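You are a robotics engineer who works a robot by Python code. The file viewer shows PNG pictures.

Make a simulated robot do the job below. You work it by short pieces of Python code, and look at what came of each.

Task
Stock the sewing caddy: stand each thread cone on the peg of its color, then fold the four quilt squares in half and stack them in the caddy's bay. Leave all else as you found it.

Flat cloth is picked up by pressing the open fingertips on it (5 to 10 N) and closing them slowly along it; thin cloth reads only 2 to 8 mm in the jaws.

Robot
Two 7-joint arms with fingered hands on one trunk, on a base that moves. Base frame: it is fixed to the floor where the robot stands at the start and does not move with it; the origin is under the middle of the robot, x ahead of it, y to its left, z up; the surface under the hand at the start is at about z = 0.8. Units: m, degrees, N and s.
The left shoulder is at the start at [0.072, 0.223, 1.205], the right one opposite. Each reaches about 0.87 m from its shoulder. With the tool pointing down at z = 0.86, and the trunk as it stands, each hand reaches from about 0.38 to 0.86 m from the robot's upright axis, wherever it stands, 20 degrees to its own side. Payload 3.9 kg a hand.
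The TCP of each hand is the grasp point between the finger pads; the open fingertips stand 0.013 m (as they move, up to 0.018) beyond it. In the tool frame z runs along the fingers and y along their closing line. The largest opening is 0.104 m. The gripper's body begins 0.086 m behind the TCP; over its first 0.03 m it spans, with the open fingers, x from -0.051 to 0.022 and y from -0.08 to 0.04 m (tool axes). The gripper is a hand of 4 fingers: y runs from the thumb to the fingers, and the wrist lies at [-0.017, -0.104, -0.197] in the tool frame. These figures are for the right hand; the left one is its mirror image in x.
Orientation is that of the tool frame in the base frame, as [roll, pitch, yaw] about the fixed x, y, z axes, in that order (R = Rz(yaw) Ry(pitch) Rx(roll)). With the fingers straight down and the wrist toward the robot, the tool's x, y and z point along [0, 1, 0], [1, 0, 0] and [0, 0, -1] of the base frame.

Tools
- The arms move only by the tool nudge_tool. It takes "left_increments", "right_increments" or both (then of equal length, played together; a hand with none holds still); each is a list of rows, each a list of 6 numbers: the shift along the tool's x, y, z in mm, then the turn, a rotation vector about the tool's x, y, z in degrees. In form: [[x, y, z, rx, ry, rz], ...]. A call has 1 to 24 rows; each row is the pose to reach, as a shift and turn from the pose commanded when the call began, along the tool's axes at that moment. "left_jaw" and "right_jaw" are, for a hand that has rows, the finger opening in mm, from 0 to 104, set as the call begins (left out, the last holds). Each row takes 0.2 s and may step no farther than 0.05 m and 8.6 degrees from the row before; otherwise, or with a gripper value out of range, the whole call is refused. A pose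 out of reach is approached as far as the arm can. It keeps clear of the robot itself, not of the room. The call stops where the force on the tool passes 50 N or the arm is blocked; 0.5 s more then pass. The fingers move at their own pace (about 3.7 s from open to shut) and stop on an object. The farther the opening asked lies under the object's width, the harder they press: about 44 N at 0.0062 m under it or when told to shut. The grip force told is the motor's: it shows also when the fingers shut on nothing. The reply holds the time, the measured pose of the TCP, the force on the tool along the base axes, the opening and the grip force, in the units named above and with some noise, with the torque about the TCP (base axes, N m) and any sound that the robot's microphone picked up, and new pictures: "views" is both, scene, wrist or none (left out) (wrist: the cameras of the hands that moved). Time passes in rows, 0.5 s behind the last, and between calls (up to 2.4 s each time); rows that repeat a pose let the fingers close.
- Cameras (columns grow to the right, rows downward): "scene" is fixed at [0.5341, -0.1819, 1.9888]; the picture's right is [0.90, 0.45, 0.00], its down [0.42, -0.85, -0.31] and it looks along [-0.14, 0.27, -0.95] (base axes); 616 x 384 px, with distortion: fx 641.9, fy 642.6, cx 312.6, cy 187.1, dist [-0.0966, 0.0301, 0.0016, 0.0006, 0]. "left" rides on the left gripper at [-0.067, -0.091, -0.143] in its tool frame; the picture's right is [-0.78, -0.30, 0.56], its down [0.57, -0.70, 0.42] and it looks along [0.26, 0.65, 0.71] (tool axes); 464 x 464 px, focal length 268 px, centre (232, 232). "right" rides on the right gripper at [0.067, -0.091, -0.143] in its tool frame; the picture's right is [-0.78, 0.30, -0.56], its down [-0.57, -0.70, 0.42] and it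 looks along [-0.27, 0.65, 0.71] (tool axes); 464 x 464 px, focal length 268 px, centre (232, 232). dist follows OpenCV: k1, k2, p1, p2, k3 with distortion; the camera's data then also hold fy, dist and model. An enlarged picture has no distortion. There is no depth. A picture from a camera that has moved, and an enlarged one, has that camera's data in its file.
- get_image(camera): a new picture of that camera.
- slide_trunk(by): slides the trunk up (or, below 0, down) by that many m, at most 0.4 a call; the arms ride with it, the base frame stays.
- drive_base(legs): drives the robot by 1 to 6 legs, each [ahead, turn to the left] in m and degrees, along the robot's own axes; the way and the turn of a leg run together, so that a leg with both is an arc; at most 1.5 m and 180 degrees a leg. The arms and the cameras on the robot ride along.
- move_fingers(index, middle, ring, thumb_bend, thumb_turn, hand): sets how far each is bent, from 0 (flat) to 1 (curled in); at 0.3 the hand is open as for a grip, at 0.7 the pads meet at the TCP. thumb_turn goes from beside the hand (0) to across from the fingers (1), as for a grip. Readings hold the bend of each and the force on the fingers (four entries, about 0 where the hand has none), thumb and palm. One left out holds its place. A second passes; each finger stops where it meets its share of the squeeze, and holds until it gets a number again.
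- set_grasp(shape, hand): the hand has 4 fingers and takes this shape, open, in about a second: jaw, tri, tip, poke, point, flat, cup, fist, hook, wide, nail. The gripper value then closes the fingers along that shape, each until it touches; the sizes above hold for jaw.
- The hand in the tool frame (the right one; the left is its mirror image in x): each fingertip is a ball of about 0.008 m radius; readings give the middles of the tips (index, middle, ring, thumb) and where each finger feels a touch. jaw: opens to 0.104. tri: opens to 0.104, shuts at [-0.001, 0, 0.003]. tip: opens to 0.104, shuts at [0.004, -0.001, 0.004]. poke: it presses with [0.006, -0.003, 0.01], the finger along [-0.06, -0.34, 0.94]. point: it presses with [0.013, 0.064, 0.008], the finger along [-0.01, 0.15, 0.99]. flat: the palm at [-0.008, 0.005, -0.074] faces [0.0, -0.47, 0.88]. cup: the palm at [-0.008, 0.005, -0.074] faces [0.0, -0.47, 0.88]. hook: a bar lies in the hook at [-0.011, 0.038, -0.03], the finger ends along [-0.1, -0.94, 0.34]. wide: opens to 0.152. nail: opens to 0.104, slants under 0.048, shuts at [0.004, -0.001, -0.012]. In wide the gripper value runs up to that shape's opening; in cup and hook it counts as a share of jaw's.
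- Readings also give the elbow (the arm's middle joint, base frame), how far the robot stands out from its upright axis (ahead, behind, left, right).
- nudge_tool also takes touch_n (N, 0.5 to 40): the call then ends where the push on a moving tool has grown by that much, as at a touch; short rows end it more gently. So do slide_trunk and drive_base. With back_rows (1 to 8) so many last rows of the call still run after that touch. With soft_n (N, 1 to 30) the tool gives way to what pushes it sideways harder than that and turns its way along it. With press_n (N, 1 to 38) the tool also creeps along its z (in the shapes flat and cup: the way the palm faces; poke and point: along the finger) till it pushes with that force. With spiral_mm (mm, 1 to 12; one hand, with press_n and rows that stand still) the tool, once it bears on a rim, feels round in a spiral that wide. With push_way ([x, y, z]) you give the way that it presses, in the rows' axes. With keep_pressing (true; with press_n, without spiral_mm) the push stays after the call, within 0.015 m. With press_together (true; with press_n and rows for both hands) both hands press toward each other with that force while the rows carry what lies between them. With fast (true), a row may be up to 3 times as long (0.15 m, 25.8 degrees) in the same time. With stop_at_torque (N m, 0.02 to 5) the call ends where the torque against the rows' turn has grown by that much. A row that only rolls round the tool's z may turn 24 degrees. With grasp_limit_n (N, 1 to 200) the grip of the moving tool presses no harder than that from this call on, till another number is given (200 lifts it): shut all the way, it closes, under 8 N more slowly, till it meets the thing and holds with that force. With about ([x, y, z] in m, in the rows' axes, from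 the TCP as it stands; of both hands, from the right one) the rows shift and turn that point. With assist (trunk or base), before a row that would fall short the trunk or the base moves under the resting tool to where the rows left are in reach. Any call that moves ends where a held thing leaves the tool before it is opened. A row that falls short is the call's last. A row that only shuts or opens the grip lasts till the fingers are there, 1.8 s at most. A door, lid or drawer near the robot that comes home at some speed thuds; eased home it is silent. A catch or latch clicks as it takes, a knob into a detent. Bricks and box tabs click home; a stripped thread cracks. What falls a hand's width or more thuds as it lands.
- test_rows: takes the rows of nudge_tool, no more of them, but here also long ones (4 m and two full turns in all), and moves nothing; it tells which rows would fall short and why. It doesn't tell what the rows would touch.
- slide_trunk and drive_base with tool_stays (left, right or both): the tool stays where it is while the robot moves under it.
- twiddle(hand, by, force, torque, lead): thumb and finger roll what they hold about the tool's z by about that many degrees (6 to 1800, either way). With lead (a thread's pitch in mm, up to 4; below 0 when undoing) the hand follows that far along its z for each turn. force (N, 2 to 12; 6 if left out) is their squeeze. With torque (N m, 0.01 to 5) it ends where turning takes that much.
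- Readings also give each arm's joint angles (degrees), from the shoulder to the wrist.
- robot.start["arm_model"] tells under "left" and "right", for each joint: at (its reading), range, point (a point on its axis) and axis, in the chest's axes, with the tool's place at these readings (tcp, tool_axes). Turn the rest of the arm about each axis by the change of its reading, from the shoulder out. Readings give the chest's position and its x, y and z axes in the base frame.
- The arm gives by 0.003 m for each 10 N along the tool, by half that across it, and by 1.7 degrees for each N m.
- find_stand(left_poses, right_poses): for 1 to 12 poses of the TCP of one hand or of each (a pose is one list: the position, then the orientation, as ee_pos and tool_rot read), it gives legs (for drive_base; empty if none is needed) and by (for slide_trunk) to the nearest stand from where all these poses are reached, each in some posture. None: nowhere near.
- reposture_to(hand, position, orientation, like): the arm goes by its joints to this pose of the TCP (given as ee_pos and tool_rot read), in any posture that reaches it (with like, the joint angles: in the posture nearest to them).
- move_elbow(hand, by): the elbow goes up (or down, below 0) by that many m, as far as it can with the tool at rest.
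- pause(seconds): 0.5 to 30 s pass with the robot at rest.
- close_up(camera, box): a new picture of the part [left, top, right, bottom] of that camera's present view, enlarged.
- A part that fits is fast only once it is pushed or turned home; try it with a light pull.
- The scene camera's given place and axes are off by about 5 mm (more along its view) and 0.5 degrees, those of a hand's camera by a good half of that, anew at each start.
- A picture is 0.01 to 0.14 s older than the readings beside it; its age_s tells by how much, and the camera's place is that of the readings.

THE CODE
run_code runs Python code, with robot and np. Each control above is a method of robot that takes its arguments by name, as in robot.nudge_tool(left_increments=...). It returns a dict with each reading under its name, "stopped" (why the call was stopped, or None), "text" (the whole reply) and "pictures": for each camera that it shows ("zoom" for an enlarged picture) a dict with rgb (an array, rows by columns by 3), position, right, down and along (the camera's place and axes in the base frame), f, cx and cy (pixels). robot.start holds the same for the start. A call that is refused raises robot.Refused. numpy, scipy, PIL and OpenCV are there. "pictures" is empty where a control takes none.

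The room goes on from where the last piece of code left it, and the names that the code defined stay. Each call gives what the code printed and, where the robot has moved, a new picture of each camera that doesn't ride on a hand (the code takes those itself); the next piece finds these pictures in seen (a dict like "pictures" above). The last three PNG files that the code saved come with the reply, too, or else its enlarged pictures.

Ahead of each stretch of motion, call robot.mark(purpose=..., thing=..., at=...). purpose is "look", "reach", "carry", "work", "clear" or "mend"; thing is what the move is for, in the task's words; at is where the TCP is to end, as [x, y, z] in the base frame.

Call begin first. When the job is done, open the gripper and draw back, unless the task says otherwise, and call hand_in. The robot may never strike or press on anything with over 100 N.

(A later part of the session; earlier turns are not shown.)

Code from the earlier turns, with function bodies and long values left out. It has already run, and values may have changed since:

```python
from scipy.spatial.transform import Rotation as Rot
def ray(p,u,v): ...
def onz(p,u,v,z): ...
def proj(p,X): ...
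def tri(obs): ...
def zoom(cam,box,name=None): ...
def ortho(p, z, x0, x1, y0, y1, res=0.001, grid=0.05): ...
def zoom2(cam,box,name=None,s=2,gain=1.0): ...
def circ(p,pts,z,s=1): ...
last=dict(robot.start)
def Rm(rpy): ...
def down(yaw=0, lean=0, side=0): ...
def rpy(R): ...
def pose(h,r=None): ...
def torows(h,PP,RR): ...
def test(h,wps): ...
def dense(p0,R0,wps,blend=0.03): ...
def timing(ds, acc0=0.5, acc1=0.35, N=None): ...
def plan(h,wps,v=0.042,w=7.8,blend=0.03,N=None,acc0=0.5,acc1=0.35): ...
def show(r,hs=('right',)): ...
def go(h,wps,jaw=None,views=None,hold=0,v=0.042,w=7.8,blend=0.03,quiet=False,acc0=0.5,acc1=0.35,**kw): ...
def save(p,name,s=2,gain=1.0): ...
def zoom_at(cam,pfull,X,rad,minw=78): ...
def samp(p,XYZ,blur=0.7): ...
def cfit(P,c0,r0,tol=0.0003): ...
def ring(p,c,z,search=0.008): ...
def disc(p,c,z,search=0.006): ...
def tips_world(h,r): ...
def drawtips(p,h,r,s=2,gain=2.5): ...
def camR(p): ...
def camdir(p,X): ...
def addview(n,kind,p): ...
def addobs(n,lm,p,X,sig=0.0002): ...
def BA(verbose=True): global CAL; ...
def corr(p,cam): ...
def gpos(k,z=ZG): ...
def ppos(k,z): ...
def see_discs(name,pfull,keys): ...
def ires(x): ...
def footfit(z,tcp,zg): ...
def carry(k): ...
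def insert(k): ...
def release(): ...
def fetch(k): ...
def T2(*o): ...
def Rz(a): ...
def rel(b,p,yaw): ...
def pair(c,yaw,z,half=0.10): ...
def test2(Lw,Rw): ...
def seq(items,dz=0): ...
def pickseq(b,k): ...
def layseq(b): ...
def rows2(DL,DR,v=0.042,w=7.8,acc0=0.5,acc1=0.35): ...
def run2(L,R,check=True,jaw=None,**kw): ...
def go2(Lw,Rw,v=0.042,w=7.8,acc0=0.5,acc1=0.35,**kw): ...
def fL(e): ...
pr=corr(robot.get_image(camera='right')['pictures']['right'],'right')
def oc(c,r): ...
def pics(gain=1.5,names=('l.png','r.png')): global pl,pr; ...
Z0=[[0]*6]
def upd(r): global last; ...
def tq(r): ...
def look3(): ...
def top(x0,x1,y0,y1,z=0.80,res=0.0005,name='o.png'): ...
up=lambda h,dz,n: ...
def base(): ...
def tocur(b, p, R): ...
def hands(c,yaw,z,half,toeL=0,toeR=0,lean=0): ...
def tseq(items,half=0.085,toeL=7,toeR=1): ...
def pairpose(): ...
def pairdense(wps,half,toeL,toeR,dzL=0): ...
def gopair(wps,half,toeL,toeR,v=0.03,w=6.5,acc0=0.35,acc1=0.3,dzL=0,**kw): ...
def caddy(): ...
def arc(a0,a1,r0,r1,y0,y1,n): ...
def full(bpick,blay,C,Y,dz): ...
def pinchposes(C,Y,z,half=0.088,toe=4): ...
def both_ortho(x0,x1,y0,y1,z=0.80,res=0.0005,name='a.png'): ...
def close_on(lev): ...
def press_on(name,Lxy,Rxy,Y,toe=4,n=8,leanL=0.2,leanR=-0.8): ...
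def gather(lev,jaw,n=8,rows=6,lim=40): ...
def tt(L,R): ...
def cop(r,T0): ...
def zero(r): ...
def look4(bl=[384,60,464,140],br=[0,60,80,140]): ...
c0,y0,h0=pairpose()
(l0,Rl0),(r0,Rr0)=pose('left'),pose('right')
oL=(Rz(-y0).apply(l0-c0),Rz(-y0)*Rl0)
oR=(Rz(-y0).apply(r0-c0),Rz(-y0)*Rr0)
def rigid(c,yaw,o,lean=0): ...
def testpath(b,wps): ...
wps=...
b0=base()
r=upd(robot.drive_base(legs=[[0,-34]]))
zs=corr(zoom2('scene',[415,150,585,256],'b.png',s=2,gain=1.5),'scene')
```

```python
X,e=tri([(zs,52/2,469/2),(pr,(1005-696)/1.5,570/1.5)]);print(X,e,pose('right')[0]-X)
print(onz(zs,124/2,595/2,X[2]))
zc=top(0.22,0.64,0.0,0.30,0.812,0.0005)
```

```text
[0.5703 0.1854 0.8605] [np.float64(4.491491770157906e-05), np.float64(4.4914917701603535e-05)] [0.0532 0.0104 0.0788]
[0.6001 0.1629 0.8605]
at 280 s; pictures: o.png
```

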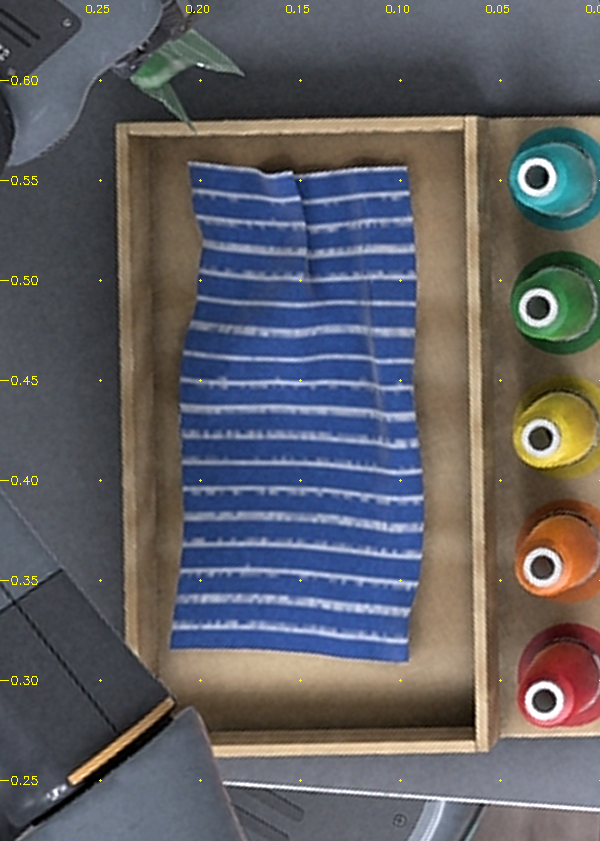

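```python
def Qyl(yaw,lean): return Rz(yaw)*Rot.from_euler('y',-lean,degrees=True)
def carryrows(wps,v=0.03,w=6.0,acc0=0.35,acc1=0.3,lean0=0,spread=0,blend=0.04):
    c0,y0,h0=pairpose();Q0=Qyl(y0,lean0)
    C,Q=dense(c0,Q0,[(np.array(w_[0],float),Qyl(w_[1],w_[2]))+tuple(w_[3:]) for w_ in wps],blend)
    u=np.linspace(0,1,len(C))[:,None]**4;out=[]
    for h,s in (('left',1),('right',-1)):
        p,R=pose(h);o=Q0.inv().apply(p-c0)
        out.append((C+Q.apply(o+u*[0,s*spread,0]),Q*(Q0.inv()*R)))
    return rows2(*out,v,w,acc0,acc1)
W=[((0.54,0.292,0.945),-66,0),((0.432,0.297,0.925),-88,0),((0.432,0.262,0.897),-89,0),((0.432,0.20,0.89),-89,0),((0.432,0.152,0.868),-89,-7),((0.432,0.124,0.846),-89,-15)]
L,R=carryrows(W,v=0.026,w=5.0);print(len(L),tt(L,R))
```

```text
21 right hand would fall short: row 12, 13 (row 12: joint 6, 7 at its end (1 is at the shoulder); short by 0.004 m and 1.0 degrees; another posture of the arm reaches the last pose; with assist the robot looks for a place from which
at 280 s; pictures: scene
```

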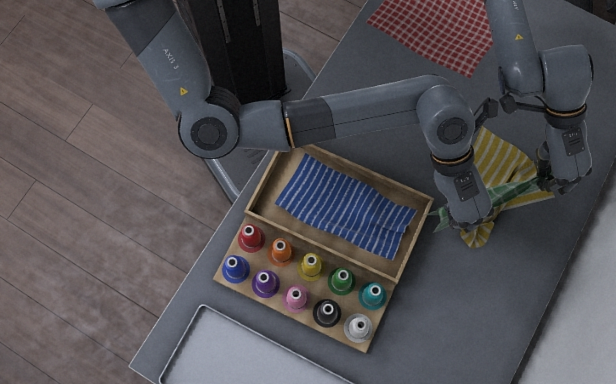

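```python
for W in ([((0.54,0.288,0.945),-64,3),((0.440,0.29,0.925),-84,7),((0.434,0.26,0.897),-88,6),((0.432,0.20,0.89),-89,2),((0.432,0.152,0.868),-89,-7),((0.432,0.124,0.846),-89,-15)],):
    L,R=carryrows(W,v=0.026,w=5.0);t=tt(L,R);print(len(L),t)
```

```text
21 every row is in reach
at 280 s; pictures: scene
```

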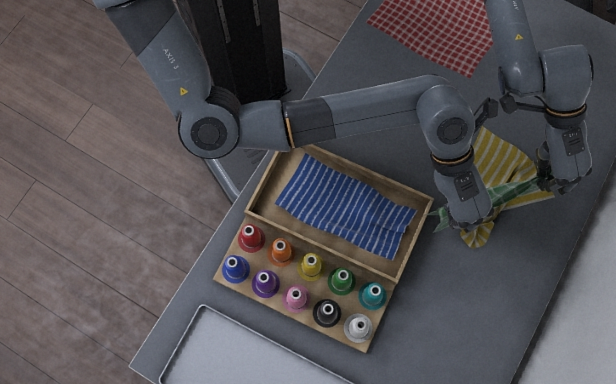

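```python
robot.mark(purpose='carry',thing='green quilt square',at=[0.35,0.123,0.846])
r=run2(L,R,check=False);print(pairpose())
pics();zc=top(0.22,0.64,0.0,0.30,0.815,0.0005)
```

```text
t 284.5 stopped None
left [0.5141 0.1247 0.8456] [-164.6, 0.1, 1.2] F [-0.2, -0.2, 0.4] gap 0.0 grip 10.5 ff [0.0, 0.0, 0.0, 0.1, 0.0, 0.0] q [39.9, 13.1, -53.4, 78.6, 40.2, -69.5, -1.5]
right [0.3501 0.1219 0.8471] [-163.9, -1.3, 5.6] F [0.1, -0.2, -0.5] gap 0.0 grip 9.8 ff [0.0, 0.1, 0.1, 0.0, 0.0, 0.0] q [-7.1, 12.9, -37.0, 115.2, -14.9, -100.6, 88.1]
(array([0.4321, 0.1233, 0.8463]), np.float64(-89.02187440575355), np.float64(0.0820119503487144))
at 284 s; pictures: scene, lr.png, o.png
```

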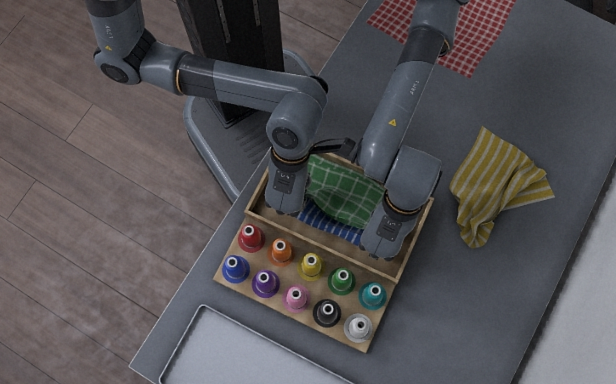

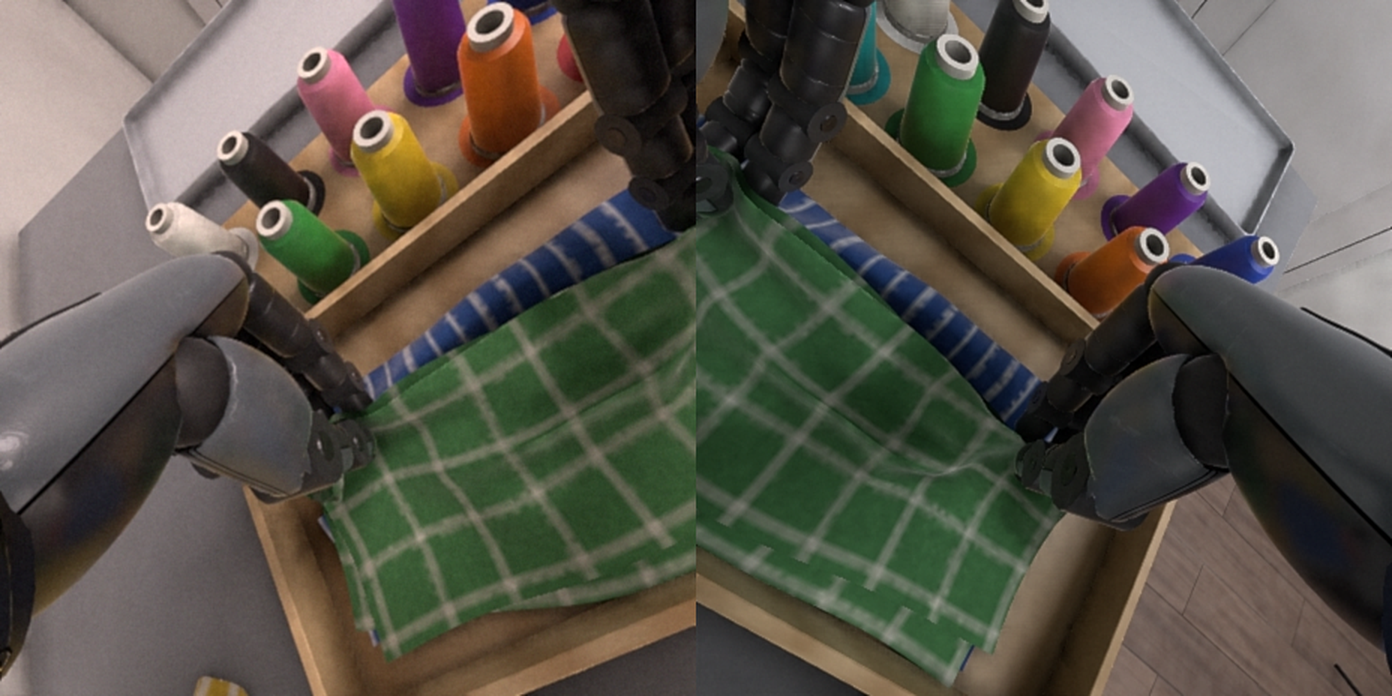

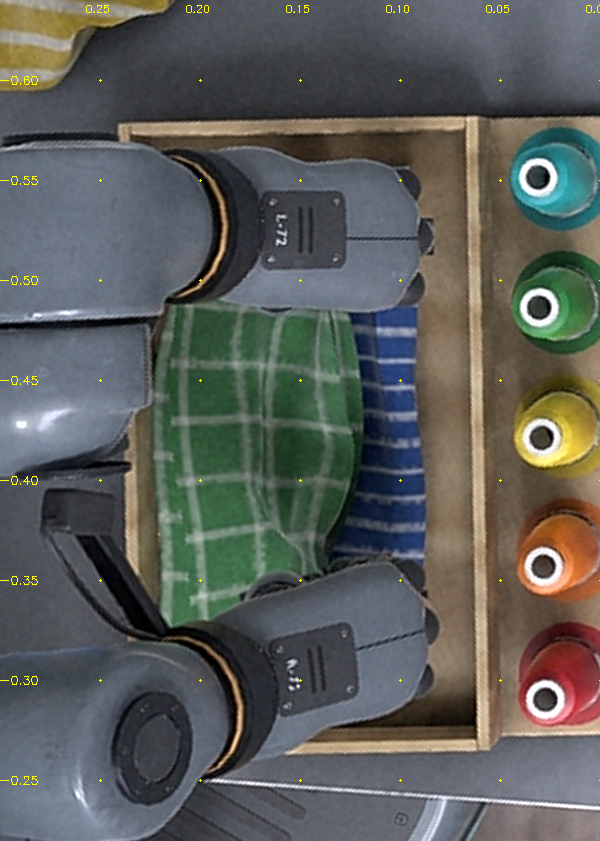

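```python
robot.mark(purpose='carry',thing='green quilt square',at=[0.347,0.108,0.84])
L,R=carryrows([((0.434,0.108,0.840),-89,-17)],v=0.007,w=3,lean0=-15,spread=0.003,acc0=0.6,acc1=0.5)
r=run2(L,R)
robot.mark(purpose='clear',thing='green quilt square',at=[0.347,0.108,0.90])
(l0,Rl0),(r0,Rr0)=pose('left'),pose('right')
ds=[[0,0,0],[0,-0.001,0],[0,-0.002,0.001],[0,-0.004,0.003],[0,-0.006,0.008],[0,-0.006,0.02],[0,-0.002,0.036],[0,0.004,0.05]]
r=run2(torows('left',[l0+d for d in ds],[Rl0]*len(ds)),torows('right',[r0+d for d in ds],[Rr0]*len(ds)),jaw=40)
pics();both_ortho(0.26,0.60,0.03,0.26,0.816,0.0004)
```

```text
t 285.7 stopped None
left [0.5192 0.1097 0.8392] [-162.8, -0.1, 1.2] F [-0.4, -0.1, 0.2] gap 0.0 grip 10.2 ff [0.0, 0.0, 0.1, 0.0, 0.0, 0.0] q [43.4, 9.5, -54.2, 71.1, 41.2, -68.7, -2.5]
right [0.3486 0.1063 0.8404] [-162.0, -1.2, 5.6] F [0.4, -0.4, -0.6] gap 0.0 grip 9.4 ff [0.0, 0.1, 0.0, 0.1, 0.0, 0.0] q [-7.0, 13.5, -33.7, 114.4, -11.6, -99.1, 86.0]
t 289.1 stopped None
left [0.5185 0.1133 0.8892] [-162.5, -0.1, 1.2] F [-0.1, -0.2, 0.2] gap 0.0411 grip 0.1 ff [0.0, 0.1, 0.1, 0.1, 0.1, 0.1] q [45.4, 13.0, -52.8, 79.5, 43.6, -75.3, 0.7]
right [0.3486 0.11   0.8903] [-162.0, -1.3, 5.6] F [0.2, -0.3, -0.5] gap 0.0403 grip 0.0 ff [0.0, 0.0, 0.0, 0.0, 0.0, 0.0] q [-5.1, 12.1, -33.1, 121.0, -12.0, -107.6, 83.7]
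at 289 s; pictures: scene, lr.png, a.png
```

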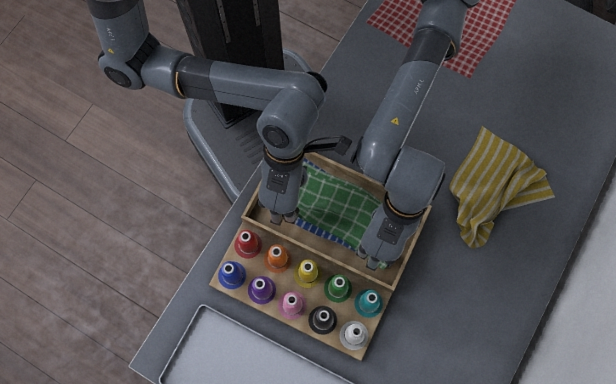

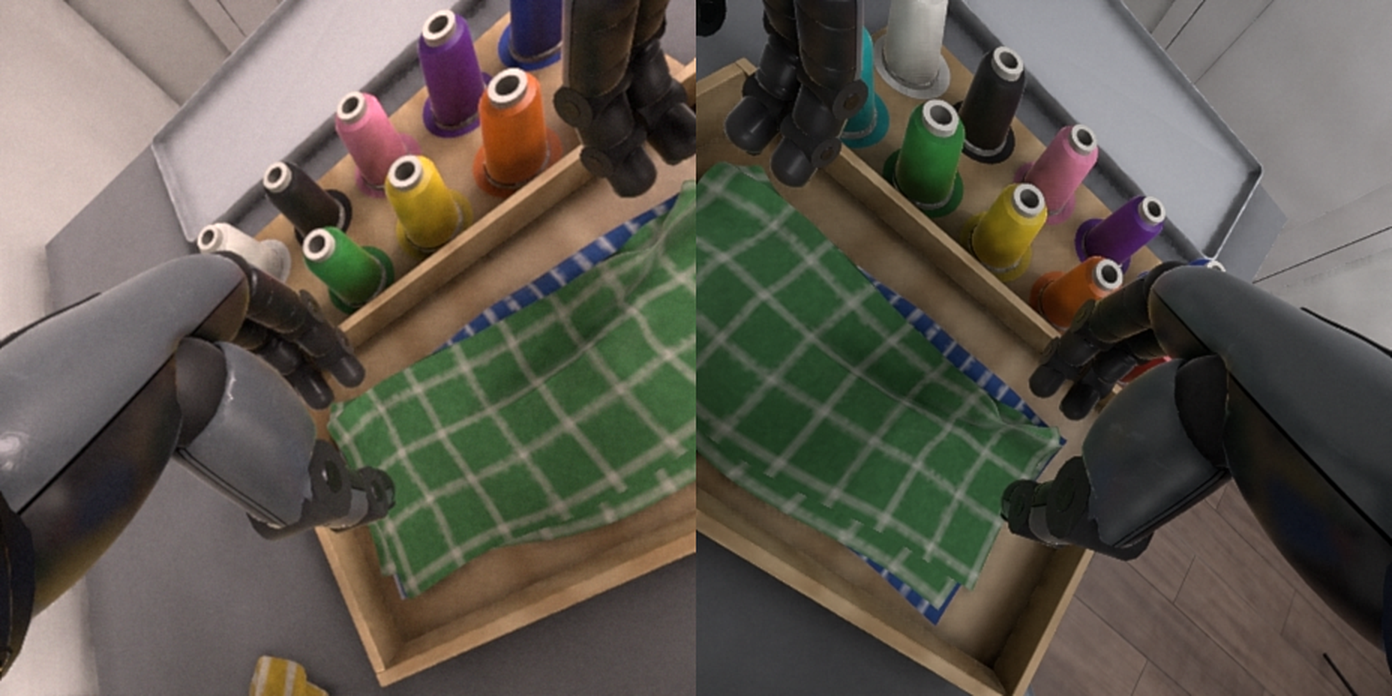

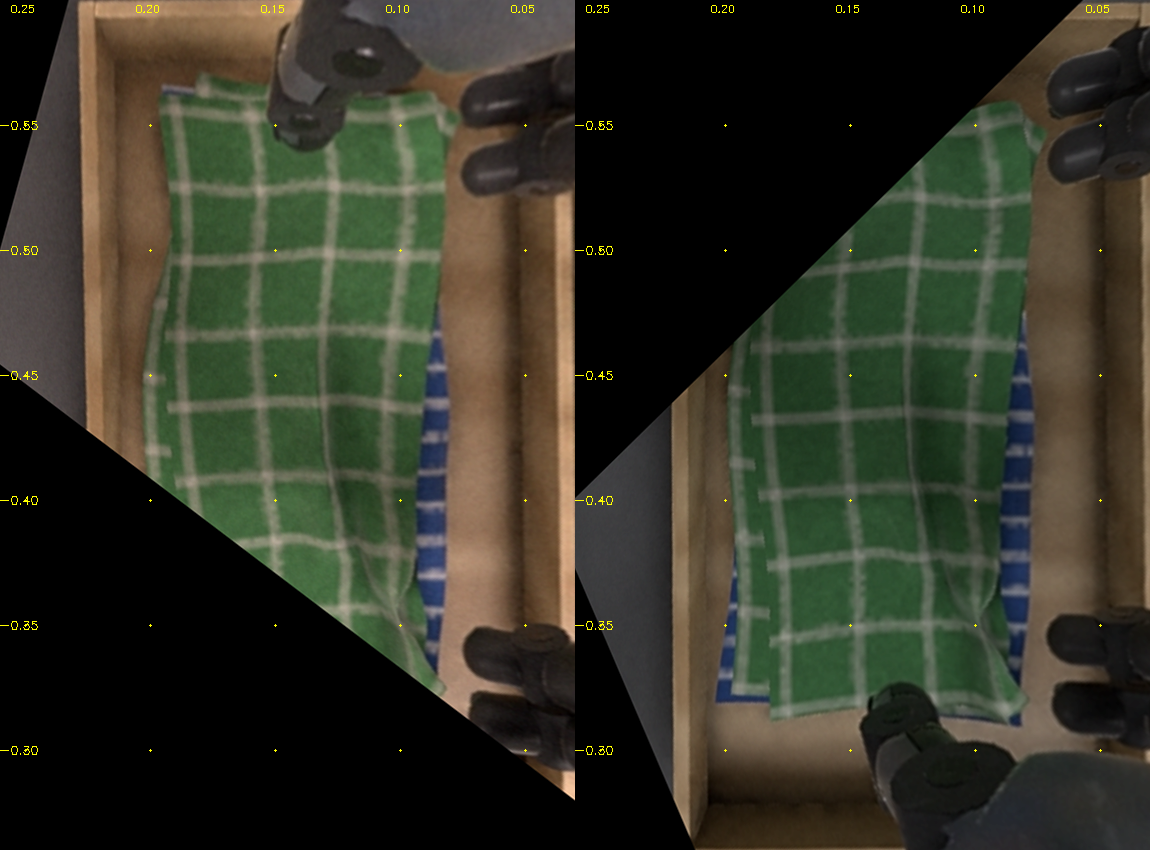

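```python
print(caddy())
zc=top(0.22,0.64,-0.13,0.30,0.84,0.0005)
```

```text
{'blue': array([-0.0012, -0.0113]), 'purple': array([ 0.0076, -0.0008]), 'pink': array([ 0.0094, -0.0029]), 'black': array([ 0.009 , -0.0036]), 'white': array([0.0067, 0.0062])}
at 289 s; pictures: o.png
```

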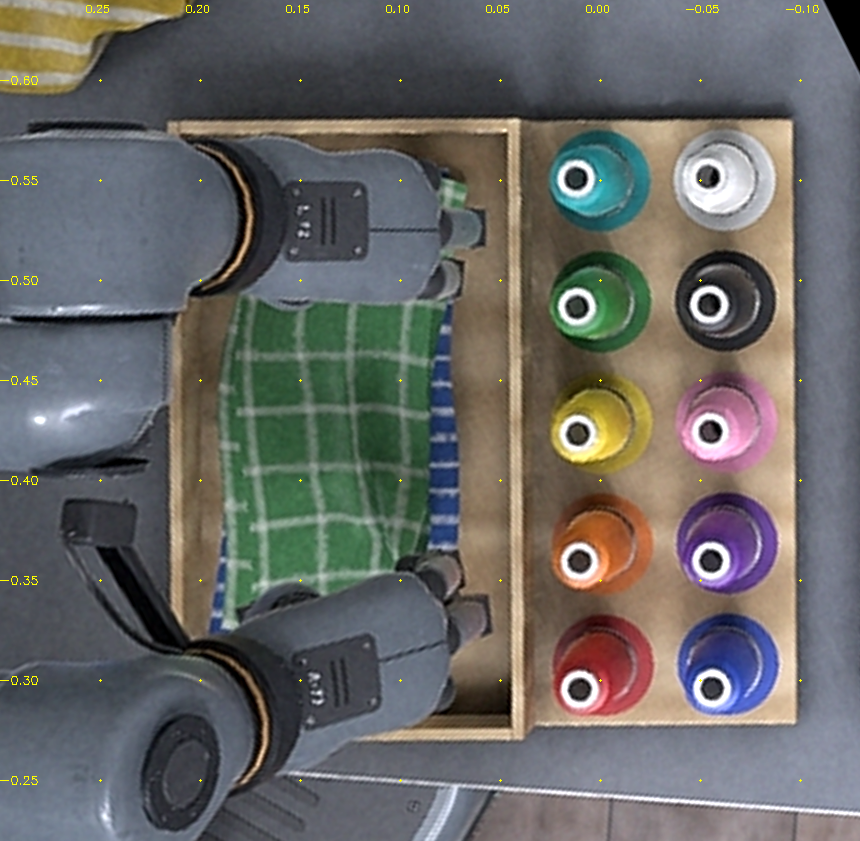

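```python
bR=[-0.018,0.461,5.0]
Cred=np.array([0.433,0.652]);Yr=-5.0
(Lp,Ql),(Rp,Qr)=pinchposes(Cred,Yr,0.875,0.087,3)
print('pinch reach',test2([tocur(bR,Lp,Ql),tocur(bR,Lp-[0,0,0.063],Ql),tocur(bR,Lp+[0,0,0.07],Ql)],[tocur(bR,Rp,Qr),tocur(bR,Rp-[0,0,0.063],Qr),tocur(bR,Rp+[0,0,0.07],Qr)]))
(l0,Rl0),(r0,Rr0)=pose('left'),pose('right')
lm,rm=pinchposes([0.46,0.21],-76,0.915,0.09,3)
Lw=[lm,tocur(bR,Lp,Ql)];Rw=[rm,tocur(bR,Rp,Qr)]
L,R=rows2(dense(l0,Rl0,Lw,0.06),dense(r0,Rr0,Rw,0.06),0.042,7.8);print(len(L),tt(L,R),Lw[-1][0],Rw[-1][0])
```

```text
pinch reach every row is in reach
10 every row is in reach [0.603  0.4067 0.875 ] [0.4912 0.2734 0.875 ]
at 289 s; pictures: scene
```

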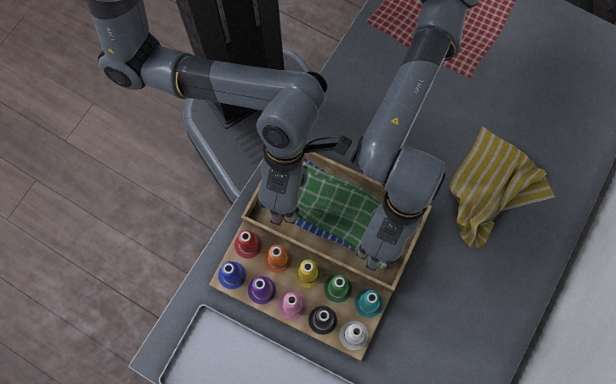

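```python
robot.mark(purpose='reach',thing='red quilt square',at=[0.425,0.565,0.875])
r=run2(L,R,check=False,jaw=84,grasp_limit_n=40)
zc=top(0.22,0.90,-0.02,0.82,0.805,0.001)
Sred=zc
r=upd(robot.drive_base(legs=[[-0.09,35]]));show(r,('left','right'));print(base(),pairpose())
pics();both_ortho(0.26,0.62,0.48,0.83,0.802,0.0005)
```

```text
t 292.4 stopped None
left [0.605  0.4063 0.8741] [-179.9, 0.1, 46.7] F [-0.3, -0.3, 0.3] gap 0.0847 grip 0.0 ff [0.0, 0.1, 0.0, 0.1, 0.0, 0.0] q [-7.5, 41.5, -23.6, 120.6, 19.1, -58.7, 24.9]
right [0.4907 0.2739 0.8755] [-179.2, -0.3, 52.7] F [-0.2, -0.2, -0.2] gap 0.0844 grip 0.1 ff [0.0, 0.0, 0.0, 0.0, 0.0, 0.0] q [16.1, 7.9, -62.1, 99.6, -17.1, -88.9, 73.6]
t 294.9 stopped None
left [0.4338 0.7482 0.8739] [-179.9, 0.2, 82.9] F [-0.1, -0.4, 0.2] gap 0.0847 grip 0.2 ff [0.1, 0.0, 0.1, 0.1, 0.1, 0.0] q [-7.6, 41.6, -23.6, 120.7, 19.2, -58.7, 24.9]
right [0.4202 0.5738 0.8765] [-179.2, -0.3, 89.4] F [-0.1, -0.2, -0.3] gap 0.0844 grip 0.1 ff [0.0, 0.0, 0.0, 0.0, 0.1, 0.0] q [16.2, 8.0, -61.9, 99.8, -16.8, -88.7, 73.0]
[-0.02, 0.464, 6.2] (array([0.427 , 0.661 , 0.8752]), np.float64(-4.458995525145721), np.float64(0.08746473575104426))
at 295 s; pictures: scene, o.png, lr.png, a.png
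```

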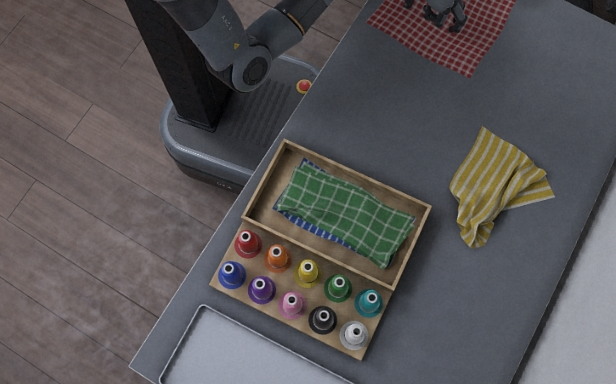

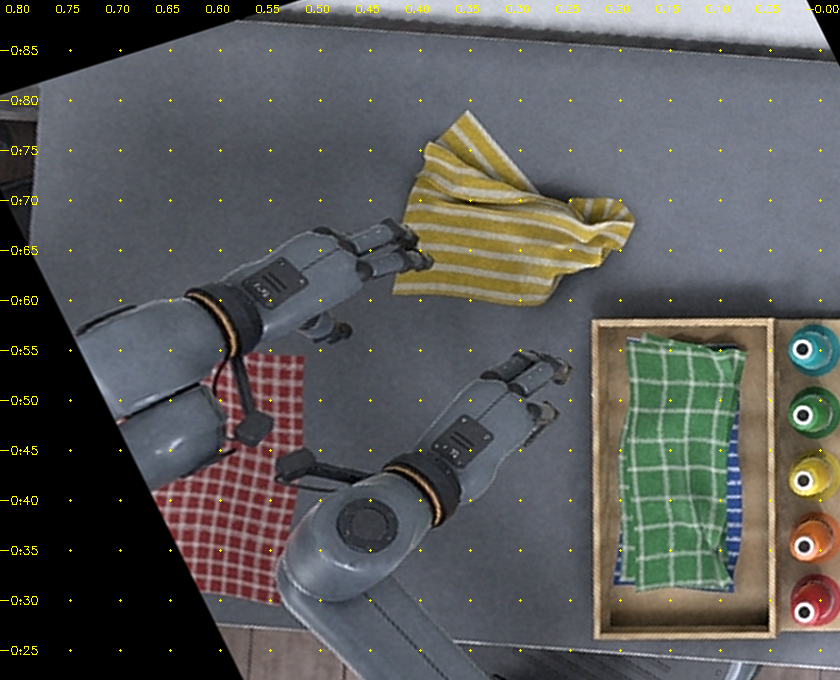

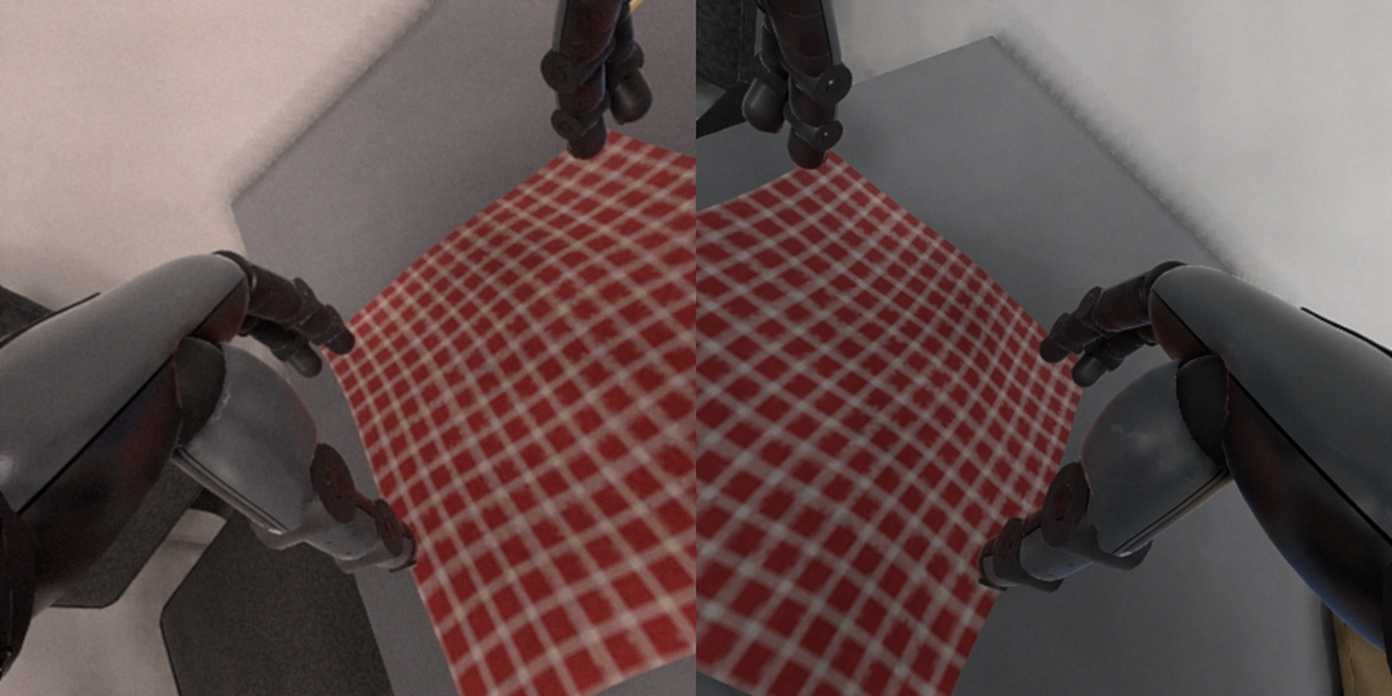

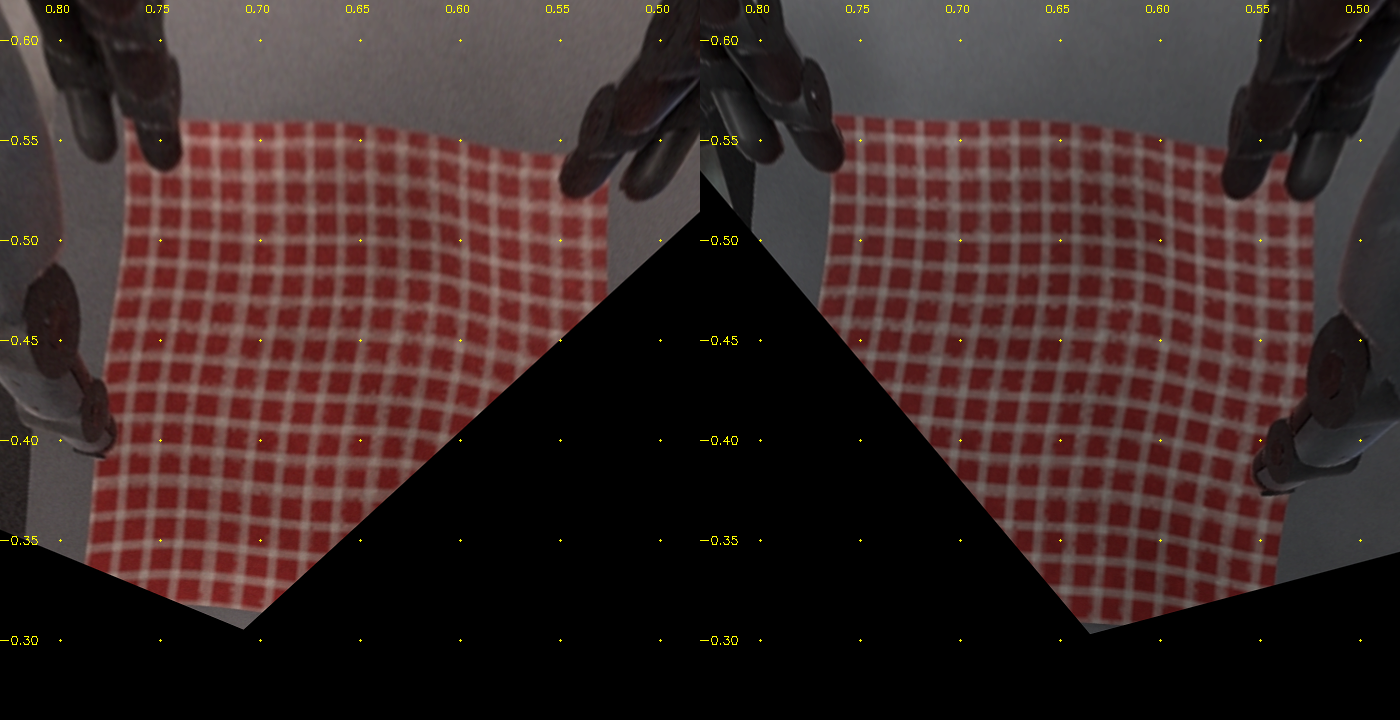

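```python
Ql,Qr=down(-8.5,0.7),down(-2.5,1.1)
Lt,Rt=np.array([0.439,0.7375,0.8135]),np.array([0.422,0.5645,0.8135])
robot.mark(purpose='reach',thing='red quilt square',at=[0.422,0.5645,0.812])
r=go2([(Lt+[0,0,0.025],Ql,0.02),(Lt,Ql)],[(Rt+[0,0,0.025],Qr,0.02),(Rt,Qr)],v=0.022,acc0=0.5,acc1=0.2)
T0=zero(last)
robot.mark(purpose='work',thing='red quilt square',at=[0.422,0.5645,0.811])
r=run2(Z0*3,Z0*3,check=False,press_n=10);tq(r);lev=cop(r,T0);print(lev)
pics()
```

```text
t 296.5 stopped None
left [0.4392 0.7375 0.8135] [179.4, 0.0, 81.4] F [0.0, -0.2, 0.4] gap 0.0847 grip 0.0 ff [0.0, 0.0, 0.0, 0.1, 0.1, 0.0] q [-6.9, 37.2, -28.1, 110.7, 14.7, -49.8, 23.2]
right [0.4221 0.5642 0.8129] [179.1, 0.1, 87.7] F [0.1, -0.5, -0.2] gap 0.0844 grip 0.1 ff [0.1, 0.1, 0.0, 0.1, 0.0, 0.0] q [13.9, 9.0, -64.3, 90.8, -21.3, -79.9, 79.6]
t 297.6 stopped None
left [0.4401 0.7371 0.8097] [179.2, -0.2, 81.4] F [-0.2, 1.0, 10.0] gap 0.084 grip 0.1 ff [0.1, 0.0, 0.1, 0.0, 0.2, 0.1] q [-6.6, 36.7, -28.4, 109.4, 14.2, -49.1, 23.2]
right [0.4225 0.5644 0.8105] [178.9, -0.1, 87.6] F [0.4, -2.9, 11.4] gap 0.0829 grip 0.1 ff [0.0, 0.0, 0.1, 0.0, 0.2, 0.0] q [13.9, 8.7, -64.2, 89.9, -21.4, -79.3, 79.9]
{'left_wrist_torque': [0.14, 0.12, 0.08], 'left_fingertips': [[-0.0109, 0.0492, 0.0042], [0.0107, 0.0491, 0.0046], [0.0298, -0.0062, -0.0544], [0.0008, -0.0508, 0.003]], 'right_wrist_torque': [-0.01, 0.23, 0.01], 'right_fingertips': [[0.0109, 0.0502, 0.0047], [-0.0108, 0.0498, 0.0036], [-0.0301, -0.0066, -0.0545], [-0.0013, -0.0523, 0.0023]]}
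{'left': array([ 0.0064, -0.0102]), 'right': array([-0.0044, -0.02  ])}
at 298 s; pictures: scene, lr.png
```

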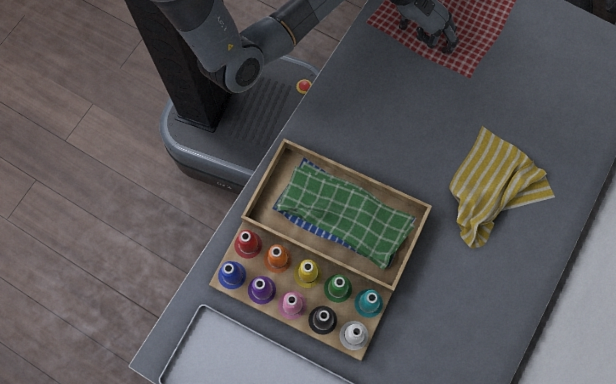

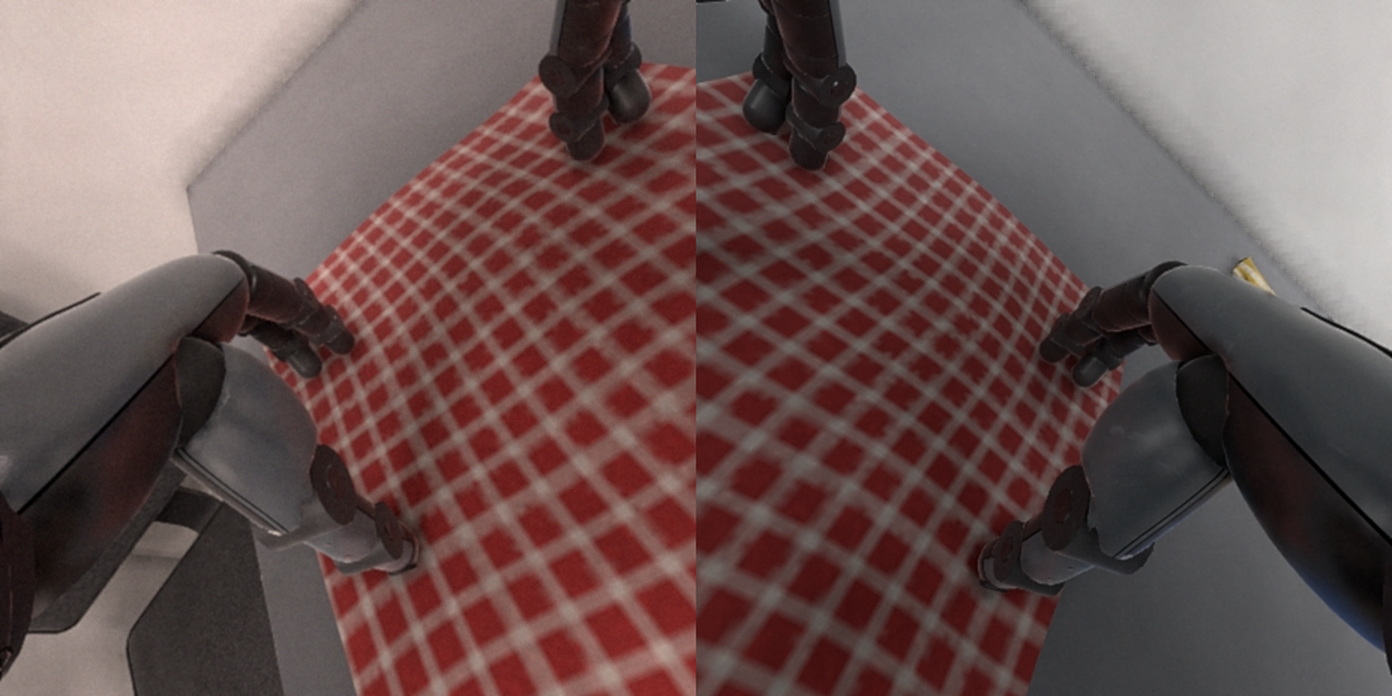

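```python
n=14
rl=np.interp(range(n),[0,3,7,13],[0.15,0.3,0.8,0.6]);rr=np.interp(range(n),[0,2,10,13],[0.3,0.35,1.55,1.7])
r=run2([[0,0,0,float(a),0,0] for a in rl],[[0,0,0,float(a),0,0] for a in rr],check=False,press_n=9,jaw=14,grasp_limit_n=40);tq(r);print(cop(r,T0))
pics();look3()
```

```text
t 300.9 stopped None
left [0.4397 0.7361 0.8102] [179.6, 0.2, 81.3] F [0.7, -1.2, 8.5] gap 0.0 grip 0.6 ff [0.0, 0.0, 0.0, 0.0, 1.2, 0.1] q [-6.3, 37.0, -28.4, 109.6, 15.1, -49.6, 23.0]
right [0.4227 0.5646 0.8103] [-179.8, -0.3, 87.4] F [0.3, -0.6, 9.8] gap 0.0 grip 1.3 ff [0.0, 0.1, 0.0, 0.1, 0.0, 0.1] q [13.9, 8.4, -63.4, 90.1, -20.1, -79.6, 79.1]
{'left_wrist_torque': [0.1, 0.09, 0.04], 'left_fingertips': [[-0.0073, -0.0004, 0.0025], [0.0113, -0.0012, 0.0036], [0.0303, -0.0057, -0.0576], [-0.0007, -0.0138, 0.0021]], 'left_touch': [None, None, None, [-0.0039, -0.0172, 0.0117]], 'right_wrist_torque': [0.08, 0.03, 0.04], 'right_fingertips': [[0.0074, -0.0009, 0.0024], [-0.0114, -0.0085, -0.0009], [-0.0298, -0.0053, -0.0573], [0.0016, -0.0116, 0.0007]]}
{'left': array([ 0.0063, -0.0095]), 'right': array([ 0.002 , -0.0033])}
at 302 s; pictures: scene, lr.png, a.png
```

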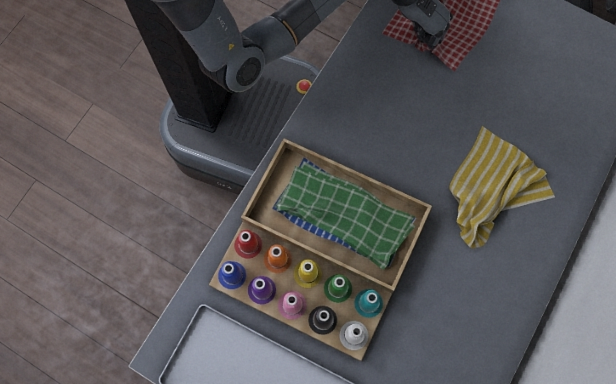

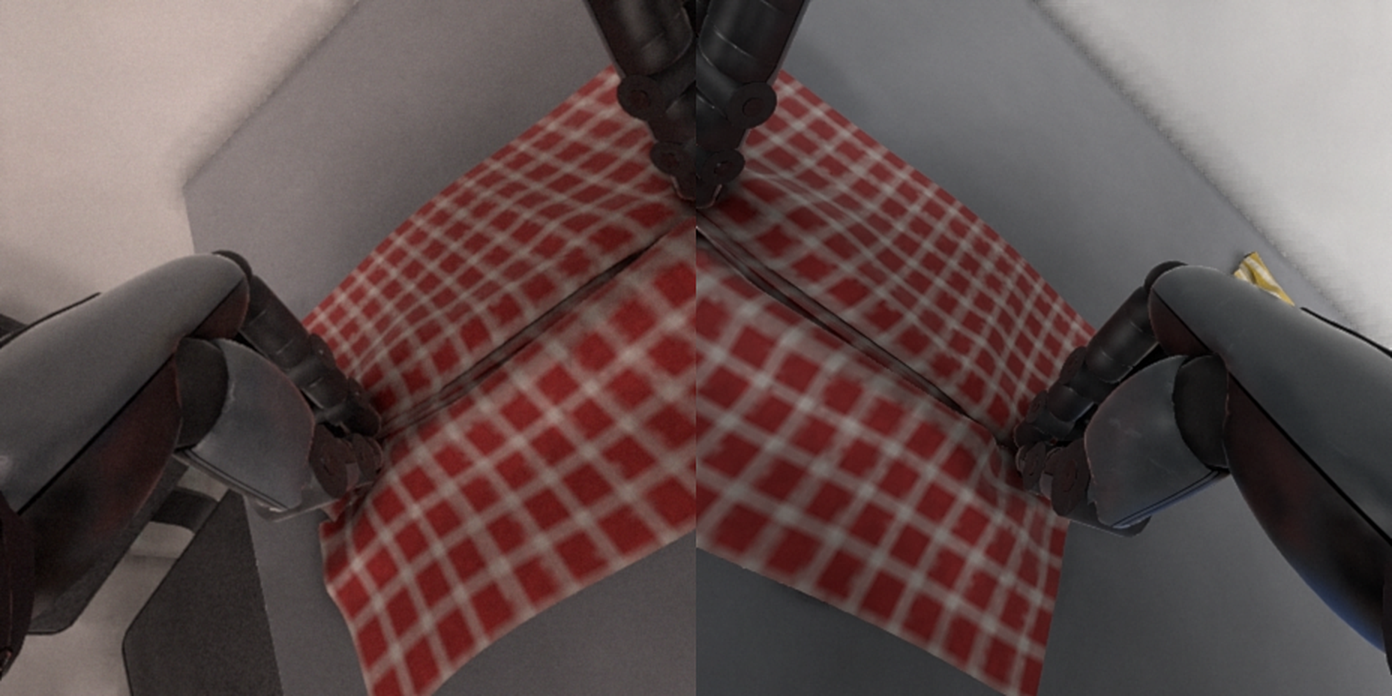

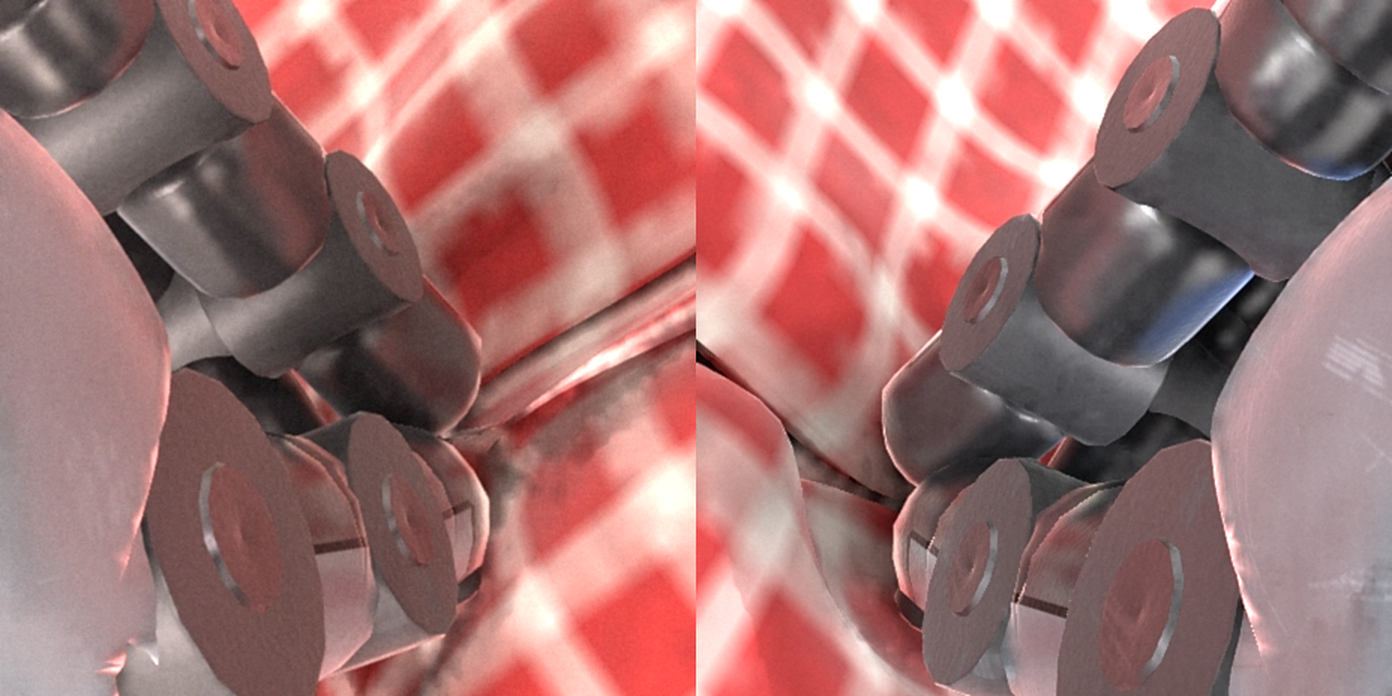

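```python
look4([404,110,464,170],[0,110,60,170])
both_ortho(0.30,0.56,0.50,0.80,0.802,0.0004)
zc=top(0.30,0.56,0.50,0.72,0.802,0.0003)
```

```text
at 302 s; pictures: b.png, a.png, o.png
```

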